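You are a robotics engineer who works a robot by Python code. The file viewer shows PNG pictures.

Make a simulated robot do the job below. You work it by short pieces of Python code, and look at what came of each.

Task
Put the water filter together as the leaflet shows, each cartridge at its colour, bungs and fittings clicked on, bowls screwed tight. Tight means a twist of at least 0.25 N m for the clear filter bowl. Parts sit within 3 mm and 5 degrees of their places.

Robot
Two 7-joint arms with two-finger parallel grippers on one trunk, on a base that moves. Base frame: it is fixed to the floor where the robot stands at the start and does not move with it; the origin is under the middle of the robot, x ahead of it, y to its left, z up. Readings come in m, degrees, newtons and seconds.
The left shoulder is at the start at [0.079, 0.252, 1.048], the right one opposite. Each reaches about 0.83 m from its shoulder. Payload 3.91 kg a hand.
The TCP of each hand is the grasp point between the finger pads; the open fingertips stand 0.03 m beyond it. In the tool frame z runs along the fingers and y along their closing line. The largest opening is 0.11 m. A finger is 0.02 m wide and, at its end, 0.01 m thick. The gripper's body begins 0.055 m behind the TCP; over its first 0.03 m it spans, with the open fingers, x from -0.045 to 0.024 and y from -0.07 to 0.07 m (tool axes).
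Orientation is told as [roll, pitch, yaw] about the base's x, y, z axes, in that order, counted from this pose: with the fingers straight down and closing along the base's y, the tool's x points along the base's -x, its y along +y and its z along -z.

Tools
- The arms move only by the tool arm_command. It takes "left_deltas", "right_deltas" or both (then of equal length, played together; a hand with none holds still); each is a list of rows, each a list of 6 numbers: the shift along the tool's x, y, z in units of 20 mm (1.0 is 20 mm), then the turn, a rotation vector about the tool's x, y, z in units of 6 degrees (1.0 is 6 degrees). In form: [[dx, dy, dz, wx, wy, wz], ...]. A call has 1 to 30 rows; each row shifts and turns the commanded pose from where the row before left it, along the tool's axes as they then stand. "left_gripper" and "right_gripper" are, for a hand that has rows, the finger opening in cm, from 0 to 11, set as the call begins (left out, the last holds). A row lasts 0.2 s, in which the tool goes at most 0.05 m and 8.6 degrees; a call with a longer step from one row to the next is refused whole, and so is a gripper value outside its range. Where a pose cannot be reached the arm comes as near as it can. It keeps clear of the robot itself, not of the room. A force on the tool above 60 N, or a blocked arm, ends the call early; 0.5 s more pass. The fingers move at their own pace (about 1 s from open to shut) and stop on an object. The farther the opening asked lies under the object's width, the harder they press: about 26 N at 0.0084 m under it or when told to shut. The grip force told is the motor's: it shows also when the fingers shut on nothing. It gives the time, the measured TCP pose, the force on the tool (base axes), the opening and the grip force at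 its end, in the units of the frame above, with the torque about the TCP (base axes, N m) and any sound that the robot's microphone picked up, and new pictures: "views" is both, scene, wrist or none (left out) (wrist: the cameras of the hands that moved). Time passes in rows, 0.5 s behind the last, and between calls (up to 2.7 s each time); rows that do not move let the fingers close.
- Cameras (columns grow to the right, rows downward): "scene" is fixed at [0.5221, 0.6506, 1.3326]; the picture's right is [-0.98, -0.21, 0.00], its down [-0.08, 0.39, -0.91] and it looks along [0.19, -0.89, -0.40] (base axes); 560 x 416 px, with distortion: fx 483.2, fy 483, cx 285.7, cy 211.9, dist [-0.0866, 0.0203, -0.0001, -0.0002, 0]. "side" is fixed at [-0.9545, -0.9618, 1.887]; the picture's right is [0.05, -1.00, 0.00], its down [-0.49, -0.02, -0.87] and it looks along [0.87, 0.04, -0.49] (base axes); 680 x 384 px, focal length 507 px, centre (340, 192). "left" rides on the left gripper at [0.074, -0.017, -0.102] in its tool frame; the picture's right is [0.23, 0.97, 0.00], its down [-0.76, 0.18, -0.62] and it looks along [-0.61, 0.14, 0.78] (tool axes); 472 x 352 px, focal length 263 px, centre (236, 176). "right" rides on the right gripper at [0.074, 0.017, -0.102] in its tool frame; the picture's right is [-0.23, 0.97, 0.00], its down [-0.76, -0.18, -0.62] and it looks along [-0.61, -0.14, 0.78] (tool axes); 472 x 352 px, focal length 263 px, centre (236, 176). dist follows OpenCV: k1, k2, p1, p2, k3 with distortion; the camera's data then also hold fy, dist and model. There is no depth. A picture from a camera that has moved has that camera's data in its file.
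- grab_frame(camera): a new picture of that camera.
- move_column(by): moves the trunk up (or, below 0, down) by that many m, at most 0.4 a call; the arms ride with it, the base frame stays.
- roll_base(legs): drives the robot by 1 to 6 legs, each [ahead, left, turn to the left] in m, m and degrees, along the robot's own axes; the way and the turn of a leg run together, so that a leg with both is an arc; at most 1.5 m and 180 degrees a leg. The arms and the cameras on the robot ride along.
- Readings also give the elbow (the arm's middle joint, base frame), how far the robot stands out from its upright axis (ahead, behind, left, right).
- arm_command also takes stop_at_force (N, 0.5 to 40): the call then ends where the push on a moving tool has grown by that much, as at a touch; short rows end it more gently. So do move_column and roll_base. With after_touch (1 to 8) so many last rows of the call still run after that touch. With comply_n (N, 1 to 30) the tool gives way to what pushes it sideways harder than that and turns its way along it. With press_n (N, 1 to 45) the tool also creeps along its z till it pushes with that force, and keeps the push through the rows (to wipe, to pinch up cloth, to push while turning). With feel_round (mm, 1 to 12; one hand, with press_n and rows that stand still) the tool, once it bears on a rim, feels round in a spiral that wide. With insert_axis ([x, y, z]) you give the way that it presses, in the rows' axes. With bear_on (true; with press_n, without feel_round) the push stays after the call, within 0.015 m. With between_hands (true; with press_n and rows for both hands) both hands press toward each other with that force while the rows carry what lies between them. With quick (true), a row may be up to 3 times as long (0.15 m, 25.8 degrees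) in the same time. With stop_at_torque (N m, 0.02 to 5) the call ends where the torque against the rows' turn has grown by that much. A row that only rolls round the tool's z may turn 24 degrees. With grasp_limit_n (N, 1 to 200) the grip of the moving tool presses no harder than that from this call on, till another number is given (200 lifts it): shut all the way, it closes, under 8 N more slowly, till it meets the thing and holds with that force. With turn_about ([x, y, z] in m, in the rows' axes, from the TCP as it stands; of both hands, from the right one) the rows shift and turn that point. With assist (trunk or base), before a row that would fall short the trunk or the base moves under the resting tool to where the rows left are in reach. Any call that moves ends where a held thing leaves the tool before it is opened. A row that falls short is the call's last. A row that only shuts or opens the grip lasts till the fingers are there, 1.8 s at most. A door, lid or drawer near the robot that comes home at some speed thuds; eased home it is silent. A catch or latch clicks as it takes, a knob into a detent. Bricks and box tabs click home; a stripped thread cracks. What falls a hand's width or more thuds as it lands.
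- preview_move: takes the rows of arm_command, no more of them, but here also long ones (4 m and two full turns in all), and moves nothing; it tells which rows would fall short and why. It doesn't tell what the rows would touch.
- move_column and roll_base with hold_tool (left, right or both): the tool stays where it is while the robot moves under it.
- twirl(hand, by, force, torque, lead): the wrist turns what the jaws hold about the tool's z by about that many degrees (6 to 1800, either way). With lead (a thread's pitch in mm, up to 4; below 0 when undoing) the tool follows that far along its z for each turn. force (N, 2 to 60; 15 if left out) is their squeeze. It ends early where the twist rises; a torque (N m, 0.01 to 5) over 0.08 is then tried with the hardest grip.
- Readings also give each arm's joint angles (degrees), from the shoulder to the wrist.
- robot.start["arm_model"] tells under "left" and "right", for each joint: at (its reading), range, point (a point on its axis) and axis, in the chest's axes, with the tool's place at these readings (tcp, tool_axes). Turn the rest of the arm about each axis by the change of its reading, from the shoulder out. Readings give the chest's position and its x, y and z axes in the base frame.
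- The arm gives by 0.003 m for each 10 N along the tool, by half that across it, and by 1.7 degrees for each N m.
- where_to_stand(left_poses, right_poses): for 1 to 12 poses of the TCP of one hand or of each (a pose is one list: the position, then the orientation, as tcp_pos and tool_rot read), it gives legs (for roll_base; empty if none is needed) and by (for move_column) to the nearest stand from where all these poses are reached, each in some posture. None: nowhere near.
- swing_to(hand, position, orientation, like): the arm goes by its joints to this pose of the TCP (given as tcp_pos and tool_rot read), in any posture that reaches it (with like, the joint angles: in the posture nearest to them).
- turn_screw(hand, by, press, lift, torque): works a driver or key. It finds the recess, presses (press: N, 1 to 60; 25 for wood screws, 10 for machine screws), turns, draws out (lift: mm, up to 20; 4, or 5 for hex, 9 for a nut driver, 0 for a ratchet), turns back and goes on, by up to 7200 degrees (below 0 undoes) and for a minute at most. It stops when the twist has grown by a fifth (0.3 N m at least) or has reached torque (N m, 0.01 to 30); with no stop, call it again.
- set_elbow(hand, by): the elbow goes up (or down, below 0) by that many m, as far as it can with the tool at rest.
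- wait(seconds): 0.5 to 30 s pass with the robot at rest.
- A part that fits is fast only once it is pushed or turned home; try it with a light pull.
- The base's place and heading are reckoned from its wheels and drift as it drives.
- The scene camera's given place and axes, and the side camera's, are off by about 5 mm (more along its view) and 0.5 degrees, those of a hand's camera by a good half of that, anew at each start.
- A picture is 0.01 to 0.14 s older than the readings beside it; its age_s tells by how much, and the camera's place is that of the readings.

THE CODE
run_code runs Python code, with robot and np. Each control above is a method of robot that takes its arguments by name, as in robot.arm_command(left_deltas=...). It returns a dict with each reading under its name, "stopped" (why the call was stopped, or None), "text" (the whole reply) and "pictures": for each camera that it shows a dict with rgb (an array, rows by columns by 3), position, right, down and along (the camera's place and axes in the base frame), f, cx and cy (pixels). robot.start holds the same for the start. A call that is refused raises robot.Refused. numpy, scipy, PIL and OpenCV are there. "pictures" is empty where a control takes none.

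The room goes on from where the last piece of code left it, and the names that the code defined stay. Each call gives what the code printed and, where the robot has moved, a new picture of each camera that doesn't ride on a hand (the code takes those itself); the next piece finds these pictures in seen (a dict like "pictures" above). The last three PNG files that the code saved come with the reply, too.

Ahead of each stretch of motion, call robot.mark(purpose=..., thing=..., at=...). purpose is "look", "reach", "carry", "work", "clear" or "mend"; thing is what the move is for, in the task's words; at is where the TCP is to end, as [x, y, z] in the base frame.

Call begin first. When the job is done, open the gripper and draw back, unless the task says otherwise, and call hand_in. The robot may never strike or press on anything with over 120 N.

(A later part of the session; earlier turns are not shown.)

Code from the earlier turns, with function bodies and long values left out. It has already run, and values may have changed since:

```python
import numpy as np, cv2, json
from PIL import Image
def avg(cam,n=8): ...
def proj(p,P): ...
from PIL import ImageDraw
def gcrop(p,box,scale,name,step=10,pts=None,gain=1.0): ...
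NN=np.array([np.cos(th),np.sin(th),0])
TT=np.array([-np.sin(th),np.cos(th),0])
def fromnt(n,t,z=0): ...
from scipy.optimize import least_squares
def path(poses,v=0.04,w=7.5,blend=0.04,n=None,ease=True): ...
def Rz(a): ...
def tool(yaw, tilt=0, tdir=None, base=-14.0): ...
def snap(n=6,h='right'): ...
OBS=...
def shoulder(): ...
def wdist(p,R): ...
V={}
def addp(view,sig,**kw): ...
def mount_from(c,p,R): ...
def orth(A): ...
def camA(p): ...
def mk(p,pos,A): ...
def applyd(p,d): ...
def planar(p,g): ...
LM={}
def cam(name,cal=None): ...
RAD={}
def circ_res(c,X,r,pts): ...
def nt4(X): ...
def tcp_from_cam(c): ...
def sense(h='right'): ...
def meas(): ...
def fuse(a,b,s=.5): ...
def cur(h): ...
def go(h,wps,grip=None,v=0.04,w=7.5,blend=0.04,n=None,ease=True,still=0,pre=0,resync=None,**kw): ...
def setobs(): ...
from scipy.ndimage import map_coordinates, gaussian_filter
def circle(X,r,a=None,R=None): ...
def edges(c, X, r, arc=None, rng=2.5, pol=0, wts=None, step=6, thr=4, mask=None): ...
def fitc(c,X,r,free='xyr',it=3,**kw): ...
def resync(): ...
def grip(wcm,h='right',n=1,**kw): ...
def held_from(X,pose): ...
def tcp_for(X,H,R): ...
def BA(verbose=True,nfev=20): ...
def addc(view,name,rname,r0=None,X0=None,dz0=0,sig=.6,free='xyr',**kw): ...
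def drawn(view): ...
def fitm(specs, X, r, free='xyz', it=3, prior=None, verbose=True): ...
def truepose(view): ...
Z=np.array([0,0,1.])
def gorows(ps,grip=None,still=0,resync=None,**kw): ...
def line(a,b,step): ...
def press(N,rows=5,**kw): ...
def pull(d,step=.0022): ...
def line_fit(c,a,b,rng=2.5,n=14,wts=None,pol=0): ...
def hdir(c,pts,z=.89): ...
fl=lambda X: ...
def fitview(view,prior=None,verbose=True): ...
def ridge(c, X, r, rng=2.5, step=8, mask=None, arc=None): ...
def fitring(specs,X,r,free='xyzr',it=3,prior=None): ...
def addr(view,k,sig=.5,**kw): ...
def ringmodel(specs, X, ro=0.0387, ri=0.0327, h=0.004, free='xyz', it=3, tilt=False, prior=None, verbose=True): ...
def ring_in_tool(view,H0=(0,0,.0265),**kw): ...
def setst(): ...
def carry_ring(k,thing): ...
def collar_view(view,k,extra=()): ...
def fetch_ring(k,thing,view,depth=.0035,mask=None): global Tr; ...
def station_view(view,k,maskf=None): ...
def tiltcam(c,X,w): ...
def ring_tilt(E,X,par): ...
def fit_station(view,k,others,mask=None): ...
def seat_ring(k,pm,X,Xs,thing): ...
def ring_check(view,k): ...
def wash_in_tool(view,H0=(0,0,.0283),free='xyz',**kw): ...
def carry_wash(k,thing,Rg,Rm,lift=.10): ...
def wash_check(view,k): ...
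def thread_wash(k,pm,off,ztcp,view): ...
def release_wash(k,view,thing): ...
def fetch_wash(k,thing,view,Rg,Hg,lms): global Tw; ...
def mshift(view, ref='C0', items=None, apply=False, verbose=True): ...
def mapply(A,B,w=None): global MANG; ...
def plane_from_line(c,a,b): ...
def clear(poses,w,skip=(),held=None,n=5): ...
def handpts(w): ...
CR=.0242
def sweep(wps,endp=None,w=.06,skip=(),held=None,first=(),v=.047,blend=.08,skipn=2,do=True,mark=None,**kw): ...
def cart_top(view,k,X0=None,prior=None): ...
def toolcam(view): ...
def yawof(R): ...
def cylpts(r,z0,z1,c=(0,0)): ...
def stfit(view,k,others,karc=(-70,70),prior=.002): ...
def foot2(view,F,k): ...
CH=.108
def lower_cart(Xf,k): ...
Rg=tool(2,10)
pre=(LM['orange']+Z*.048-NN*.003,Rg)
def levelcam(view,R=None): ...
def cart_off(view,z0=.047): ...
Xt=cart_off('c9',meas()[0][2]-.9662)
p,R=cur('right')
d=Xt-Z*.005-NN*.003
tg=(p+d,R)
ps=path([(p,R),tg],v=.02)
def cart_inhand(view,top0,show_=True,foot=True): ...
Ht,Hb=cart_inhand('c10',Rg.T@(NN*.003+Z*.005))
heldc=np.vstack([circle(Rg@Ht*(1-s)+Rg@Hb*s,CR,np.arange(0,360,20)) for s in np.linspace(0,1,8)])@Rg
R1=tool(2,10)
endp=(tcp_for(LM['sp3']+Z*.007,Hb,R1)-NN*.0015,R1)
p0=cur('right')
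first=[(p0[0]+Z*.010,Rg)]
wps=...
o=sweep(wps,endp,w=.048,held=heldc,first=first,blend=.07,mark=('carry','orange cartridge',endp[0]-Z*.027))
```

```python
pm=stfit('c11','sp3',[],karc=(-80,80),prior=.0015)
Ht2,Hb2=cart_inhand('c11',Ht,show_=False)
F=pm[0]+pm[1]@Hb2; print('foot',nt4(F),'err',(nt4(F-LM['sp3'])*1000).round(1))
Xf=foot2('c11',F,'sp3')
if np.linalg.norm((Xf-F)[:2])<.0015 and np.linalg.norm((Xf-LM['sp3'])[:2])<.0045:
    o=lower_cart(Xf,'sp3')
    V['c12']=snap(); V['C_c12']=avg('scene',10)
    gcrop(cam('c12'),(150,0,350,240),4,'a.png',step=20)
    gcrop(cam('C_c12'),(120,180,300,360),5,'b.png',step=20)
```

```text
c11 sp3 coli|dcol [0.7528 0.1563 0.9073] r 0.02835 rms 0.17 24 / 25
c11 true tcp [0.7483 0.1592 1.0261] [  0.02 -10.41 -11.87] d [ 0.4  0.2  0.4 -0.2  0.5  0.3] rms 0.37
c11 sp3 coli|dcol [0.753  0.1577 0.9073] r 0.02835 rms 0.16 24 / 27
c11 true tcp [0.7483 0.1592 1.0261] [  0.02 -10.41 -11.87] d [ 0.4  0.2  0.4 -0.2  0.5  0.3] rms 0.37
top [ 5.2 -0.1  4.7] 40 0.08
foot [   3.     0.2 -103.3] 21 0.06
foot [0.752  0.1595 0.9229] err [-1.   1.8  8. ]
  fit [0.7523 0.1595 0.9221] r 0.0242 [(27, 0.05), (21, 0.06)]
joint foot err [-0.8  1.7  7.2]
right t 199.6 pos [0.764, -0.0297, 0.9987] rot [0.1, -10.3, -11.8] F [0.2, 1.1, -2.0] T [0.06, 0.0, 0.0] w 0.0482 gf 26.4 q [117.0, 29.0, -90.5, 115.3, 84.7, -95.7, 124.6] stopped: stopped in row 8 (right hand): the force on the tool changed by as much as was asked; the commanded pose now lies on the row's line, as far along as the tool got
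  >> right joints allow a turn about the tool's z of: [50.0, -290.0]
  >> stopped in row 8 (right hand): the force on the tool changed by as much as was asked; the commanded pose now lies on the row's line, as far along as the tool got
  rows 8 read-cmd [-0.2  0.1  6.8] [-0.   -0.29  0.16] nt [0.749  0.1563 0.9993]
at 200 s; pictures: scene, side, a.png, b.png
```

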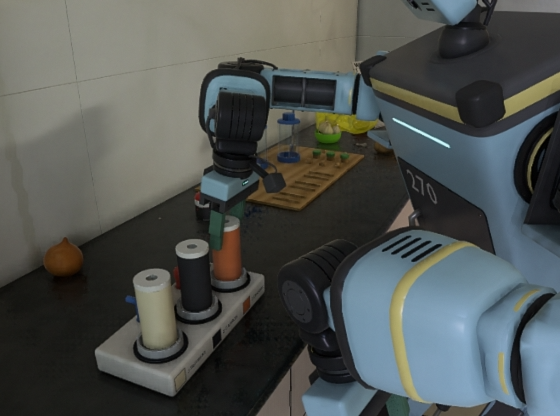

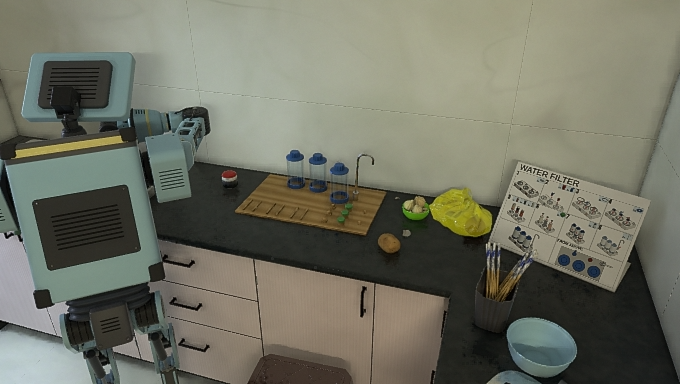

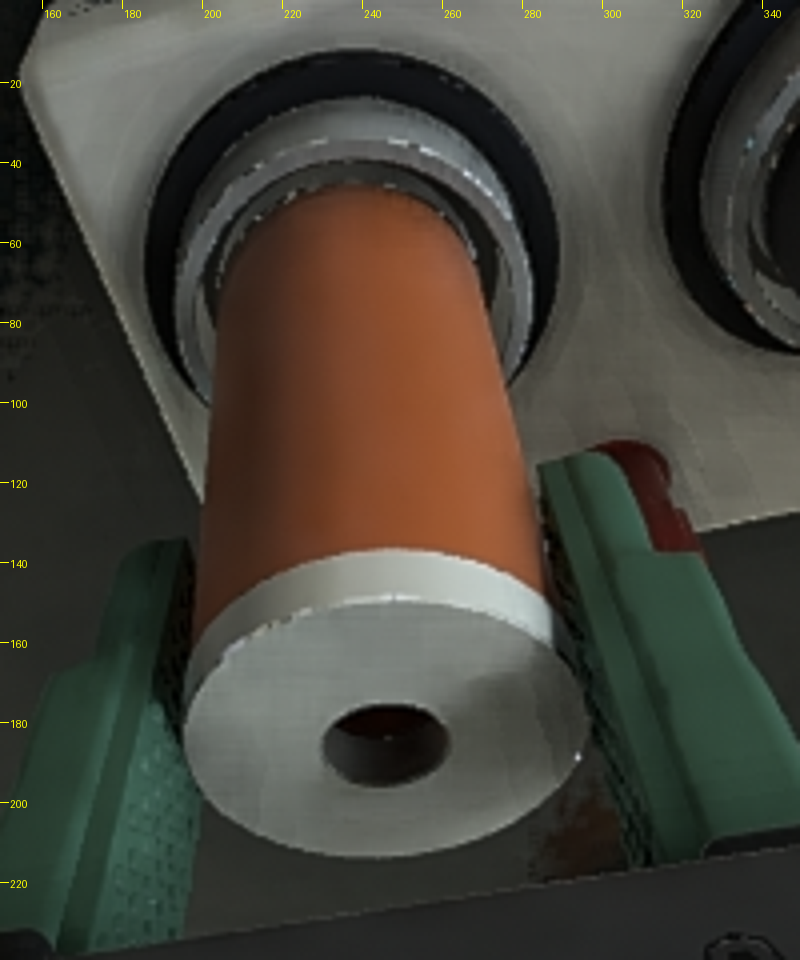

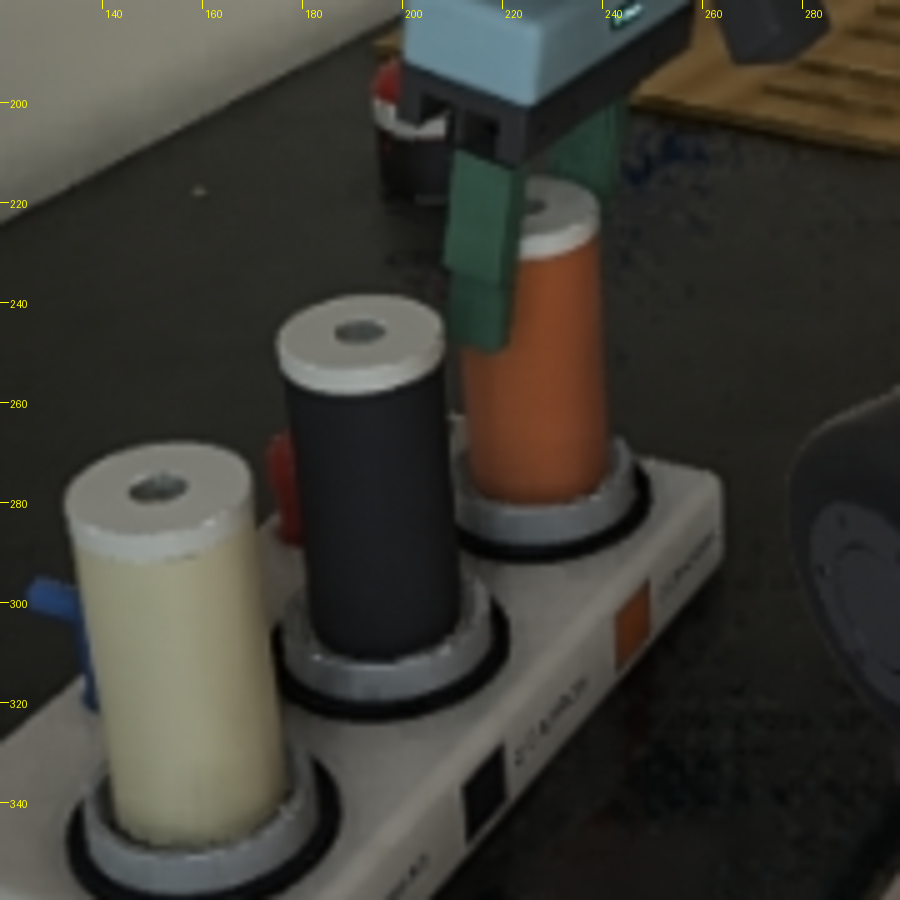

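```python
OBS['c3']=(*nt4(LM['sp3'])[:2],.025,1.005)
cands=[]
for v in V:
    if v.startswith(('C','S','L')): continue
    c=cam(v)
    for k in('bungA','bungB','bungC'):
        d=LM[k]-c['position']; dep=d@c['along']
        if dep<.02: continue
        q=proj(c,LM[k])[0]
        if 25<q[0]<447 and 25<q[1]<220:
            cands.append((round(np.linalg.norm(d),3),v,k,round(np.degrees(np.arctan2(-d[2],np.hypot(*d[:2]))),0),q.round(0)))
cands.sort(key=lambda x:x[0]); 
for x in cands[:30]: print(x)
sel=[x for x in cands if x[3]<55][:8]
ims=[]
for d,v,k,el,q in sel:
    c=cam(v); s=int(263*.035/d)+4; q=q.astype(int)
    im=Image.fromarray(np.clip(c['rgb']*1.3,0,255).astype(np.uint8)).crop((q[0]-s,q[1]-s-5,q[0]+s,q[1]+s-5)).resize((320,320),Image.BICUBIC)
    ImageDraw.Draw(im).text((4,4),f'{v} {k} {el}',fill=(255,255,0)); ims.append(im)
M=Image.new('RGB',(1280,640))
for i,im in enumerate(ims): M.paste(im,(320*(i%4),320*(i//4)))
M.save('a.png')
gcrop(cam('C_now2'),(300,135,365,175),14,'b.png',gain=1.5)
gcrop(cam('S_now2'),(320,190,375,235),14,'c.png',gain=1.3)
```

```text
(np.float64(0.115), 'a3', 'bungC', np.float64(42.0), array([354.,  64.]))
(np.float64(0.115), 'a4', 'bungC', np.float64(42.0), array([357.,  61.]))
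(np.float64(0.136), 'e2', 'bungA', np.float64(44.0), array([374.,  95.]))
(np.float64(0.137), 'e3', 'bungA', np.float64(43.0), array([374.,  99.]))
(np.float64(0.137), 'w15', 'bungB', np.float64(40.0), array([ 65., 123.]))
(np.float64(0.137), 'w16', 'bungB', np.float64(40.0), array([ 63., 122.]))
(np.float64(0.159), 'w9', 'bungA', np.float64(46.0), array([129., 179.]))
(np.float64(0.159), 'w10', 'bungA', np.float64(46.0), array([128., 180.]))
(np.float64(0.16), 'w14', 'bungB', np.float64(47.0), array([100.,  96.]))
(np.float64(0.164), 'w15', 'bungC', np.float64(32.0), array([134., 182.]))
(np.float64(0.164), 'w16', 'bungC', np.float64(33.0), array([133., 181.]))
(np.float64(0.171), 'e2', 'bungB', np.float64(33.0), array([358., 163.]))
(np.float64(0.173), 'a2', 'bungC', np.float64(50.0), array([319.,  35.]))
(np.float64(0.173), 'e3', 'bungB', np.float64(33.0), array([358., 166.]))
(np.float64(0.183), 'w8', 'bungA', np.float64(54.0), array([147., 145.]))
(np.float64(0.184), 'e1', 'bungA', np.float64(53.0), array([340.,  59.]))
(np.float64(0.186), 'w14', 'bungC', np.float64(39.0), array([152., 153.]))
(np.float64(0.209), 'w8', 'bungB', np.float64(45.0), array([175., 198.]))
(np.float64(0.213), 'e2', 'bungC', np.float64(26.0), array([348., 204.]))
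(np.float64(0.214), 'e3', 'bungC', np.float64(26.0), array([349., 206.]))
(np.float64(0.215), 'e1', 'bungB', np.float64(43.0), array([334., 120.]))
(np.float64(0.252), 'e1', 'bungC', np.float64(36.0), array([330., 161.]))
(np.float64(0.253), 'w1', 'bungB', np.float64(37.0), array([ 63., 203.]))
(np.float64(0.279), 'a1', 'bungA', np.float64(48.0), array([126.,  88.]))
(np.float64(0.295), 'a1', 'bungB', np.float64(45.0), array([170., 114.]))
(np.float64(0.317), 'a1', 'bungC', np.float64(41.0), array([205., 135.]))
at 200 s; pictures: a.png, b.png, c.png
```

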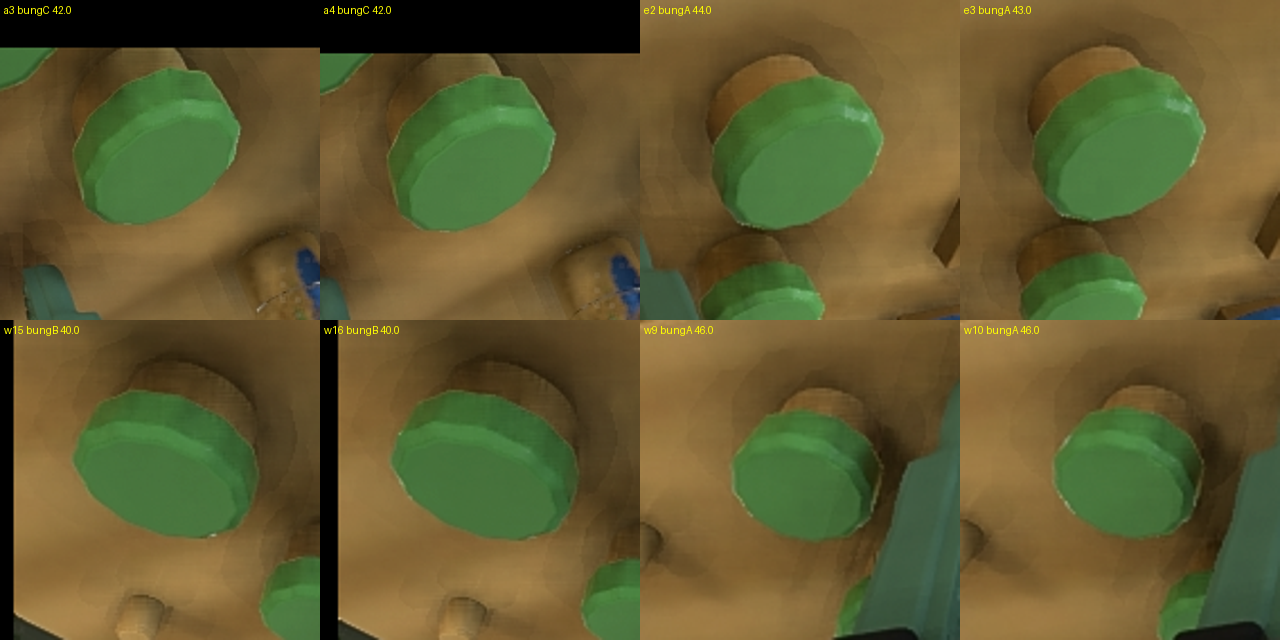

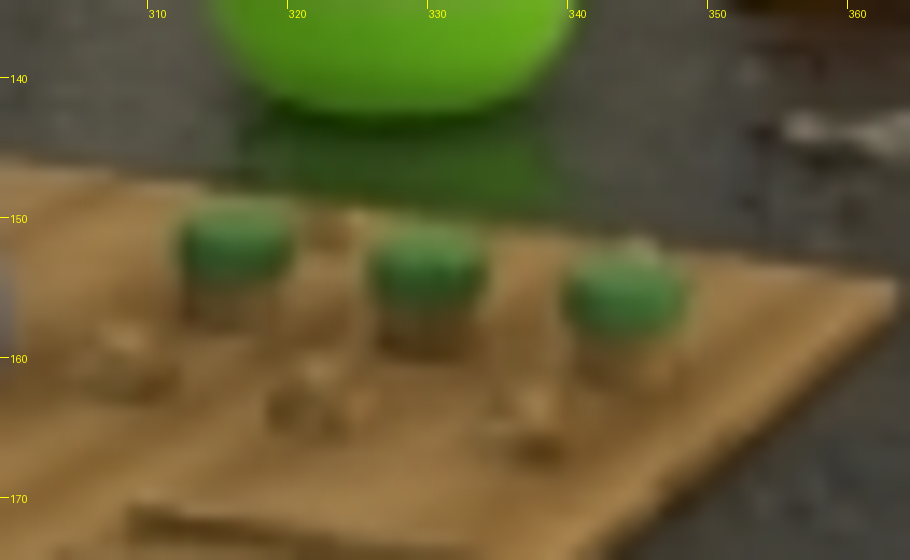

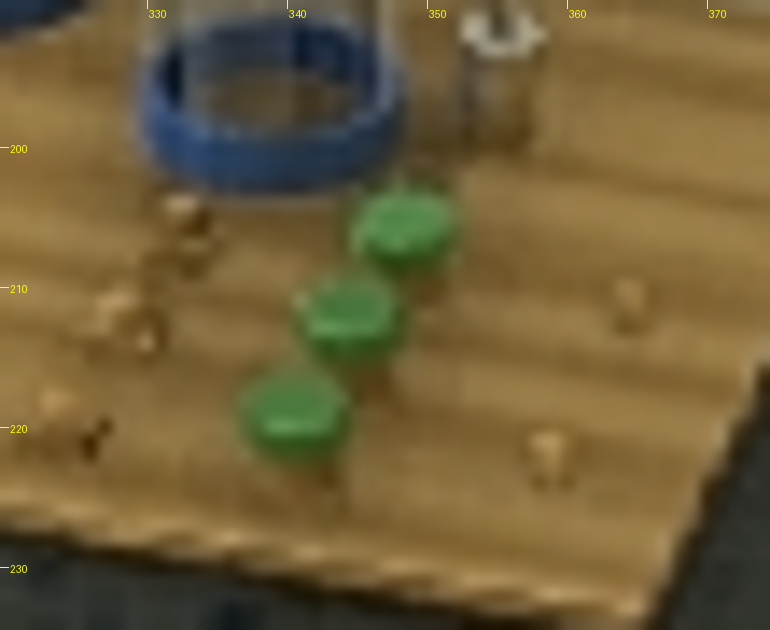

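```python
def poly(X,r,a0,n=12,sub=4):
    P=circle(X,r,a0+np.arange(n+1)*360/n)
    return np.vstack([P[i]*(1-s)+P[i+1]*s for i in range(n) for s in np.arange(sub)/sub])
def greenmask(c):
    a=c['rgb'].astype(float); return (a[...,1]-a[...,0])/(a.sum(-1)+20)
from scipy.spatial import ConvexHull
def sil_pts(c,X,rad=.03):
    import cv2
    g=greenmask(c); q=proj(c,X)[0]
    s=4; G=cv2.resize(g,None,fx=s,fy=s,interpolation=cv2.INTER_CUBIC)
    u,v=((q+.5)*s).astype(int); gi=np.median(G[v-8:v+8,u-8:u+8])
    return G,gi
def bung_model(X,r,h,a0,ch=.0015):
    return np.vstack([circle(X,r-ch,a0+np.arange(12)*30),circle(X-Z*ch,r,a0+np.arange(12)*30),circle(X-Z*h,r,a0+np.arange(12)*30)])
def hull_res(c,P,pts):
    H=ConvexHull(proj(c,P)); return (pts@H.equations[:,:2].T+H.equations[:,2]).max(1)
def hull_edges(c,P,rng=3,im=None,step=2.0,thr=.004):
    Q=proj(c,P); H=ConvexHull(Q); Vx=Q[H.vertices]; im=greenmask(c) if im is None else im
    s=np.arange(-rng-1,rng+1.01,.25); out=[]; ctr=Vx.mean(0)
    L=np.linalg.norm(np.roll(Vx,-1,0)-Vx,axis=1); cum=np.r_[0,np.cumsum(L)]
    for d in np.arange(0,cum[-1],step):
        i=np.searchsorted(cum,d,side='right')-1; a=Vx[i]; b=Vx[(i+1)%len(Vx)]; t=(b-a)/L[i]; q=a+t*(d-cum[i]); n=np.array([t[1],-t[0]]); n*=np.sign(n@(q-ctr))
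        pp=q+s[:,None]*n; prof=map_coordinates(im,[pp[:,1],pp[:,0]],order=1,mode='nearest')
        m=-gaussian_filter(prof,2.4,order=1,mode='nearest')*4; m[:4]=m[-4:]=-1e9; j=int(np.argmax(m))
        if m[j]<thr or j<=4 or j>=len(s)-5: continue
        out.append(q+n*(s[j]+.25*(m[j-1]-m[j+1])/(2*(m[j-1]-2*m[j]+m[j+1]))))
    return np.array(out)
ims=[]
for v,k in [('a3','bungC'),('a4','bungC'),('e2','bungA'),('w15','bungB'),('w9','bungA'),('w14','bungB')]:
    c=cam(v); best=None
    for a00 in(0,10,20):
        x=np.array([*(LM[k][:2]),.0152,.010,a00])
        for it in range(3):
            f=lambda x:bung_model(np.array([x[0],x[1],.8826]),x[2],x[3],x[4]-14)
            pts=hull_edges(c,f(x),rng=4 if it==0 else 2)
            o=least_squares(lambda x:hull_res(c,f(x),pts),x,x_scale=[.001]*4+[3],loss='cauchy',f_scale=.4); x=o.x
        if best is None or o.cost/len(pts)<best[0]: best=(o.cost/len(pts),x,pts)
    x=best[1]; print(v,k,nt4(np.array([x[0],x[1],0])),x[2:4].round(4),(x[4]%30).round(1),round(best[0],3))
    if v in('a4','w15'):
        q=proj(c,LM[k])[0].astype(int); gcrop(c,(q[0]-45,q[1]-50,q[0]+45,q[1]+35),9,'a.png' if v=='a4' else 'b.png',pts=proj(c,f(x)),gain=1.3)
```

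```text
a3 bungC [ 0.9502 -0.6914  0.    ] [0.0146 0.01  ] 15.6 0.028
a4 bungC [ 0.9506 -0.6927  0.    ] [0.0148 0.0102] 15.8 0.022
e2 bungA [ 0.8516 -0.6915  0.    ] [0.0148 0.0105] 13.7 0.034
w15 bungB [ 0.9001 -0.6891  0.    ] [0.0145 0.0104] 15.3 0.016
w9 bungA [ 0.8504 -0.6905  0.    ] [0.0146 0.0105] 14.9 0.03
w14 bungB [ 0.9009 -0.6912  0.    ] [0.0148 0.0103] 15.5 0.017
at 200 s; pictures: a.png, b.png
```

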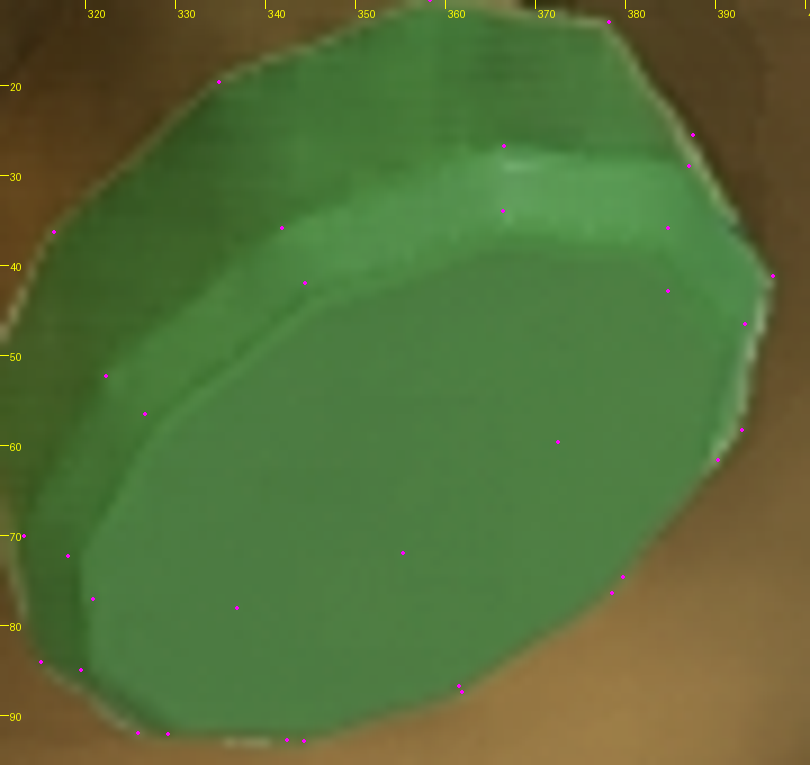

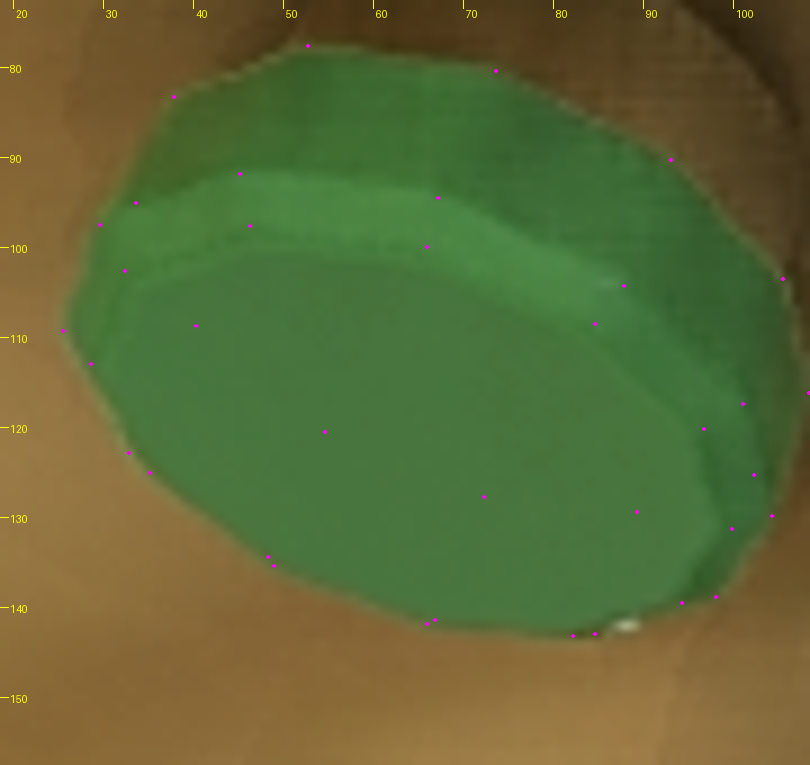

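```python
BR,BH,BCH=.0147,.011,.002; BTOP=.8833
for j in robot.start['arm_model']['right']['joints'] if isinstance(robot.start['arm_model']['right'],dict) and 'joints' in robot.start['arm_model']['right'] else []: print(j.get('range'))
for k in('bungA','bungB','bungC'):
    for yaw,tilt in [(0,0),(0,5),(0,10),(0,15),(30,0),(30,5),(30,10),(60,0)]:
        R=tool(yaw,tilt); X=LM[k].copy(); X[2]=BTOP-BH+.002
        p=X-R[:,2]*.0312+Z*.01*np.sin(np.radians(tilt))
        sk=['bungA','bungB','bungC'][:'ABC'.index(k[-1])+1]
        print(k,yaw,tilt,wdist(p,R).round(3),clear([(p+Z*dz,R) for dz in (0,.02,.04)],.04,skip=sk+['board'],n=3))
```

```text
bungA 0 0 0.574 [(('finger', 'bungB'), 0.0295), (('finger', 'bungC'), 0.0763), (('body', 'bungB'), 0.0777)]
bungA 0 5 0.565 [(('finger', 'bungB'), 0.0295), (('finger', 'bungC'), 0.0765), (('body', 'bungB'), 0.0817)]
bungA 0 10 0.556 [(('finger', 'bungB'), 0.0296), (('finger', 'bungC'), 0.0767), (('body', 'bungB'), 0.0856)]
bungA 0 15 0.548 [(('finger', 'bungB'), 0.0298), (('finger', 'bungC'), 0.0769), (('body', 'bungB'), 0.0896)]
bungA 30 0 0.574 [(('finger', 'bungB'), 0.0186), (('finger', 'bungC'), 0.0623), (('body', 'bungB'), 0.0777)]
bungA 30 5 0.574 [(('finger', 'bungB'), 0.0187), (('finger', 'bungC'), 0.0638), (('body', 'bungB'), 0.0811)]
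bungA 30 10 0.575 [(('finger', 'bungB'), 0.0188), (('finger', 'bungC'), 0.064), (('body', 'bungB'), 0.0845)]
bungA 60 0 0.574 [(('finger', 'bungB'), 0.0053), (('finger', 'bungC'), 0.0488), (('body', 'bungB'), 0.0777)]
bungB 0 0 0.601 [(('finger', 'bungC'), 0.0294), (('body', 'bowlC'), 0.0377), (('wrist', 'bowlC'), 0.0467)]
bungB 0 5 0.59 [(('finger', 'bungC'), 0.0294), (('body', 'bowlC'), 0.0451), (('wrist', 'bowlC'), 0.06)]
bungB 0 10 0.58 [(('finger', 'bungC'), 0.0295), (('body', 'bowlC'), 0.0529), (('body', 'bowlCk'), 0.0719)]
bungB 0 15 0.571 [(('finger', 'bungC'), 0.0297), (('body', 'bowlC'), 0.0609), (('finger', 'bowlC'), 0.0793)]
bungB 30 0 0.601 [(('finger', 'bungC'), 0.0183), (('body', 'bowlC'), 0.0491), (('wrist', 'bowlC'), 0.0578)]
bungB 30 5 0.599 [(('finger', 'bungC'), 0.0184), (('body', 'bowlC'), 0.0568), (('body', 'tap'), 0.0703)]
bungB 30 10 0.599 [(('finger', 'bungC'), 0.0185), (('body', 'bowlC'), 0.0648), (('body', 'tap'), 0.0779)]
bungB 60 0 0.601 [(('finger', 'bungC'), 0.005), (('body', 'bowlC'), 0.0358), (('wrist', 'bowlC'), 0.0439)]
bungC 0 0 0.631 [(('body', 'bowlC'), -0.0063), (('body', 'bowlCk'), 0.0127), (('wrist', 'bowlCk'), 0.0134)]
bungC 0 5 0.619 [(('body', 'bowlC'), -0.0003), (('body', 'bowlCk'), 0.0187), (('wrist', 'bowlCk'), 0.0251)]
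bungC 0 10 0.607 [(('body', 'bowlC'), 0.0065), (('body', 'bowlCk'), 0.0255), (('finger', 'bowlC'), 0.0321)]
bungC 0 15 0.597 [(('body', 'bowlC'), 0.0139), (('body', 'bowlCk'), 0.0329), (('finger', 'bowlC'), 0.033)]
bungC 30 0 0.631 [(('body', 'bowlC'), 0.0062), (('wrist', 'tap2'), 0.0143), (('wrist', 'tap'), 0.0146)]
bungC 30 5 0.628 [(('body', 'bowlC'), 0.0139), (('wrist', 'tap2'), 0.0219), (('body', 'tap'), 0.0222)]
bungC 30 10 0.626 [(('body', 'bowlC'), 0.0219), (('body', 'tap'), 0.0302), (('body', 'tap2'), 0.031)]
bungC 60 0 0.631 [(('body', 'bowlC'), 0.0018), (('body', 'tap'), 0.0062), (('body', 'tap2'), 0.0107)]
at 200 s; pictures: none, as the robot has not moved
```

```python
p,R=cur('right')
robot.mark(purpose='clear',thing='orange cartridge',at=fl(p+Z*.05))
o=grip(5.7)
Rg=tool(0,0)
def bung_tcp(k,R,gap=.002):
    X=LM[k].copy(); X[2]=BTOP-BH+gap
    tilt=np.arccos(-R[2,2]); return X-R[:,2]*.0312+Z*.01*np.sin(tilt)
tg=bung_tcp('bungA',Rg)
pre=(tg+Z*.02,Rg)
first=[(p+Z*.012,R),(p+Z*.034,R)]
wps=[(p+Z*.07,R),(fromnt(0.87,-0.12,1.07),tool(2,6)),(fromnt(0.865,-0.58,1.02),tool(0,2)),(fromnt(0.853,-0.685,0.97),Rg),(pre[0]+Z*.012,Rg)]
o=sweep(wps,pre,w=.057,first=first,blend=.05,skipn=1,mark=('reach','green bung',tg))
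if o:
    V['b1']=snap()
    gcrop(cam('b1'),(0,0,472,352),2,'a.png',step=40)
```

```text
right t 200.2 pos [0.7625, -0.0292, 0.9991] rot [0.1, -10.3, -11.8] F [0.4, -0.1, 0.2] T [0.0, -0.01, -0.03] w 0.0567 gf 0.1 q [117.0, 29.0, -90.4, 115.5, 84.7, -95.7, 124.7] stopped: None
  >> right joints allow a turn about the tool's z of: [50.0, -290.0]
clear [(('finger', 'c3'), 0.0149), (('finger', 'bungA'), 0.0178), (('finger', 'bungB'), 0.0358), (('finger', 'board'), 0.0375), (('finger', 'c2'), 0.0385)]
26 every row is in reach
right t 205.8 pos [0.6602, -0.8775, 0.9248] rot [0.0, -0.3, -14.2] F [-0.7, 0.5, 0.5] T [-0.01, -0.01, -0.01] w 0.0567 gf 0.0 q [121.6, 131.5, -97.9, 65.5, 85.9, -85.9, -24.5] stopped: None
  >> right joints allow a turn about the tool's z of: [200.0, -140.0]
  rows 26 read-cmd [ 0.9  0.3 -1. ] [-0.07 -0.21 -0.23] nt [ 0.8522 -0.6912  0.9245]
at 206 s; pictures: scene, side, a.png
```

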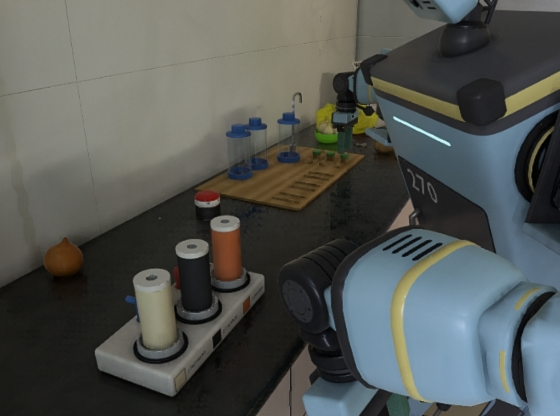

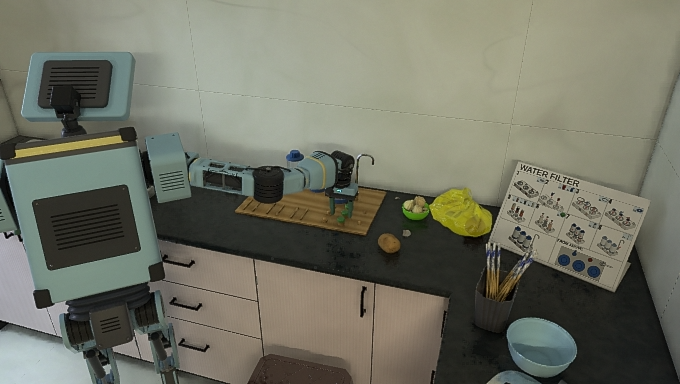

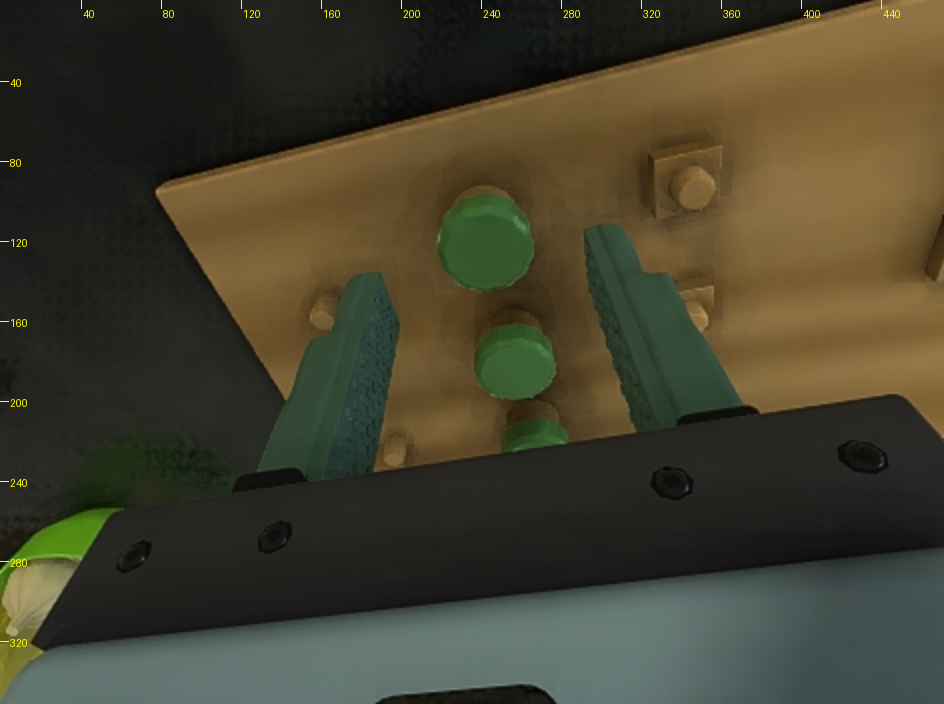

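```python
def bung_fit(c,X0,a0=15,free='xyz',verbose=True,mask=None,rng=5,show_=None,plug=None):
    x=np.array([*X0,a0],float); idx=['xyz'.index(ch) for ch in free]+[3]
    f=lambda x:bung_model(x[:3],BR,BH,x[3]-14,BCH)
    for it in range(4):
        pts=hull_edges(c,f(x),rng=rng if it==0 else 2.5 if it==1 else 1.75,step=1.5)
        if mask is not None: pts=np.array([q for q in pts if mask(q)])
        def g(y):
            xx=x.copy(); xx[idx]=y; return hull_res(c,f(xx),pts)
        o=least_squares(g,x[idx],x_scale=[.001]*len(free)+[3],loss='cauchy',f_scale=.4); x[idx]=o.x
    if verbose: print('bung',(nt4(x[:3])*1000).round(1),'a',x[3].round(1),len(pts),np.median(np.abs(o.fun)).round(2))
    if show_:
        q=proj(c,x[:3])[0].astype(int); gcrop(c,(q[0]-50,q[1]-50,q[0]+50,q[1]+40),9,show_,pts=np.vstack([proj(c,f(x))]),gain=1.2)
    return x[:3],x[3]
lc=levelcam('b1'); zt=BTOP-.9245
Xb,a=bung_fit(lc,[0,0,zt],free='xy',show_='a.png')
Xb2,a=bung_fit(lc,Xb,free='xyz')
Xn,a=bung_fit(lc,Xb+LM['bungB']-LM['bungA'],free='xy'); print(nt4(Xn-Xb),nt4(LM['bungB']-LM['bungA']))
Xn,a=bung_fit(lc,Xn,free='xyz')
```

```text
bung [ -2.5   0.8 -41.2] a 15.1 104 0.23
bung [ -1.9   0.7 -42.5] a 15.0 103 0.15
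bung [ 46.8   1.3 -41.2] a 18.3 85 0.21
[ 0.0493  0.0005 -0.    ] [ 0.0496  0.0003 -0.    ]
bung [ 46.8   1.3 -41.2] a 17.0 85 0.19
at 206 s; pictures: a.png
```

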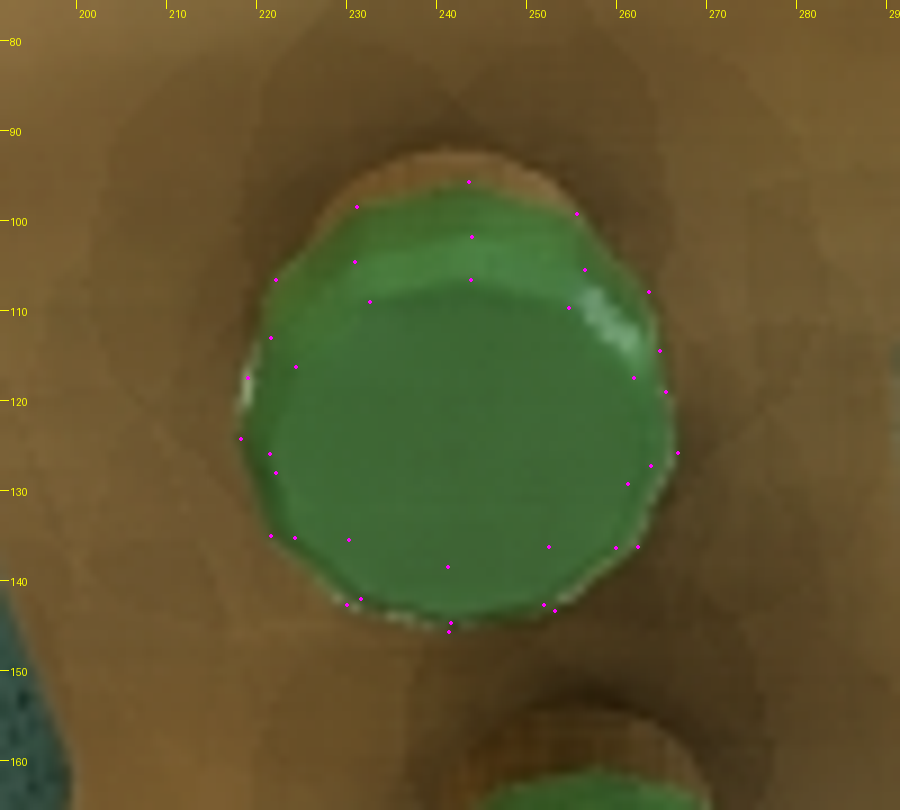

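```python
p,R=cur('right')
d=fromnt(-.0023,.0006,-.0195)
ps=path([(p,R),(p+d*[1,1,.4],R),(p+d,R)],v=.009,blend=.004)
o=gorows(ps,grip=3.8); o=grip(0)
V['b2']=snap()
lc=levelcam('b2')
gcrop(lc,(160,70,320,200),6,'b.png',step=20)
```

```text
right t 206.8 pos [0.6583, -0.8762, 0.9051] rot [0.0, -0.3, -14.2] F [1.1, -1.0, -0.2] T [-0.01, 0.01, 0.02] w 0.0376 gf 0.1 q [123.5, 131.8, -100.9, 65.5, 85.4, -83.8, -24.5] stopped: None
  >> right joints allow a turn about the tool's z of: [200.0, -140.0]
  rows 4 read-cmd [ 1.3  0.2 -0.3] [-0.05 -0.31 -0.19] nt [ 0.8504 -0.6907  0.9057]
right t 207.4 pos [0.6584, -0.8762, 0.905] rot [0.0, -0.3, -14.2] F [-0.1, 0.0, 0.8] T [0.0, -0.01, -0.05] w 0.0286 gf 26.0 q [123.5, 131.8, -100.9, 65.5, 85.4, -83.8, -24.5] stopped: None
  >> right joints allow a turn about the tool's z of: [200.0, -140.0]
at 207 s; pictures: scene, side, b.png
```

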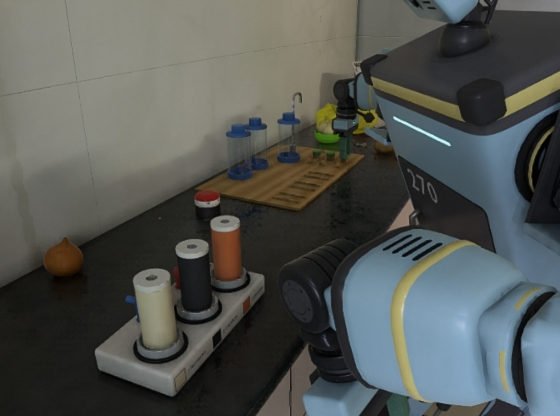

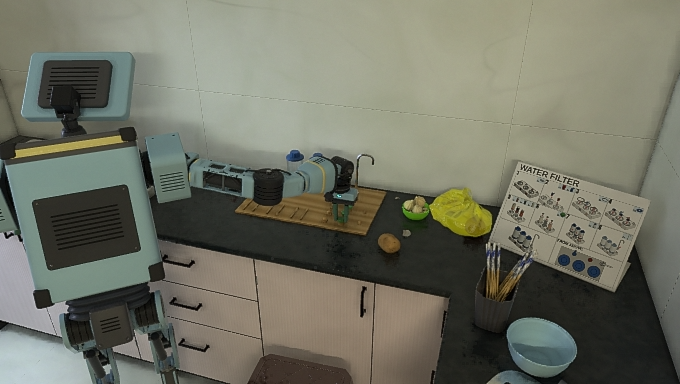

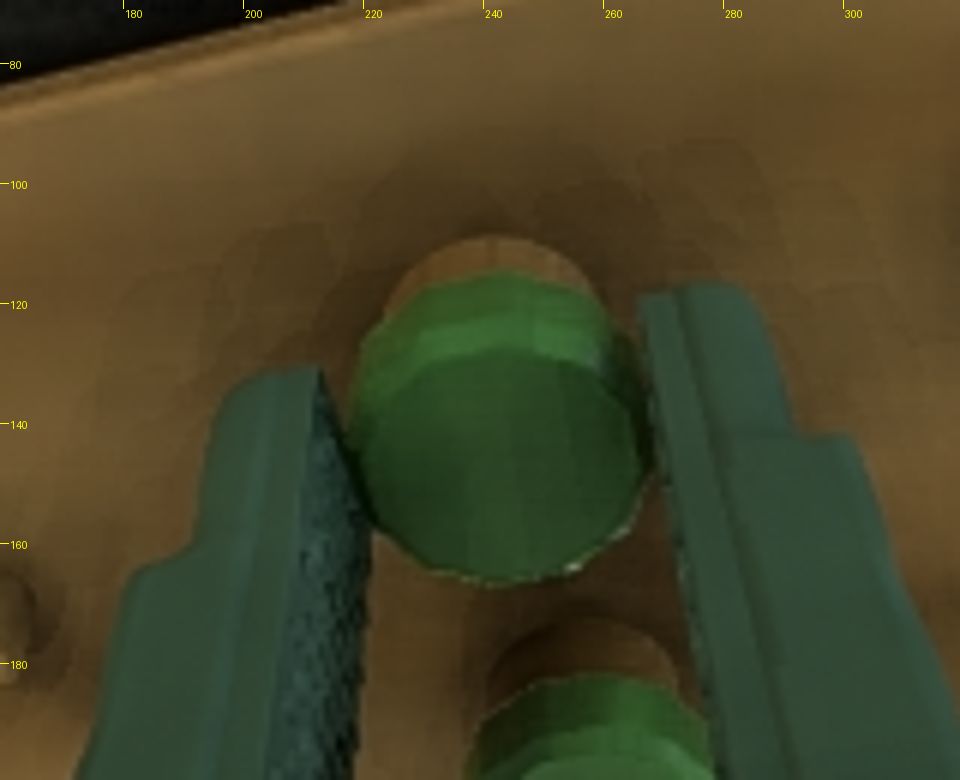

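```python
mk_b=lambda q:(224<q[0]<262)
Xb,a=bung_fit(lc,[0,0,-.0222],free='xy',mask=mk_b,show_='c.png')
Hbg=Rg.T@Xb   # top centre of the cap in the tool frame
heldb=np.vstack([circle(Xb,BR,np.arange(0,360,30)),circle(Xb-Z*BH,BR,np.arange(0,360,30)),circle(Xb-Z*(BH+.015),.008,np.arange(0,360,30))])@Rg
OBS.pop('bungA',None)
CT=1.004
R1=tool(2,0)
T=LM['sp1'].copy(); T[2]=CT+BH+.020
endp=(tcp_for(T,Hbg,R1)-NN*.002-TT*.0005,R1); print(nt4(endp[0]))
p0=cur('right')
first=[(p0[0]+Z*.007,Rg),(p0[0]+Z*.02,Rg)]
wps=[(fromnt(0.853,-0.685,0.97),Rg),(fromnt(0.865,-0.56,1.03),Rg),(fromnt(0.87,-0.12,1.08),tool(1)),(fromnt(0.755,0.30,1.09),R1),(endp[0]+Z*.012,R1)]
o=sweep(wps,endp,w=.0286,held=heldb,first=first,blend=.07,v=.049,mark=('carry','green bung',endp[0]-Z*.02))
if o:
    V['b3']=snap(); V['C_b3']=avg('scene',10)
    gcrop(cam('b3'),(0,0,472,352),2,'a.png',step=40)
    gcrop(cam('C_b3'),(100,200,220,320),8,'b.png',step=20)
```

```text
bung [  0.5   0.2 -22.2] a 15.1 57 0.25
[0.7385 0.3518 1.0572]
clear [(('held', 'c1'), 0.004), (('finger', 'c1'), 0.0212), (('held', 'c2'), 0.034), (('held', 'c3'), 0.0343), (('held', 'bungB'), 0.0362)]
28 every row is in reach
right t 213.4 pos [0.8009, 0.162, 1.0553] rot [-0.2, -0.2, -11.9] F [0.1, 0.2, 1.0] T [0.03, -0.01, 0.01] w 0.0286 gf 25.9 q [118.8, -3.7, -84.2, 57.1, 91.4, -97.8, 100.0] stopped: None
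  >> right joints allow a turn about the tool's z of: [70.0, -270.0]
  rows 28 read-cmd [-0.2 -0.3 -0.5] [-0.26 -0.22  0.04] nt [0.7384 0.3515 1.0567]
at 213 s; pictures: scene, side, c.png, a.png, b.png
```

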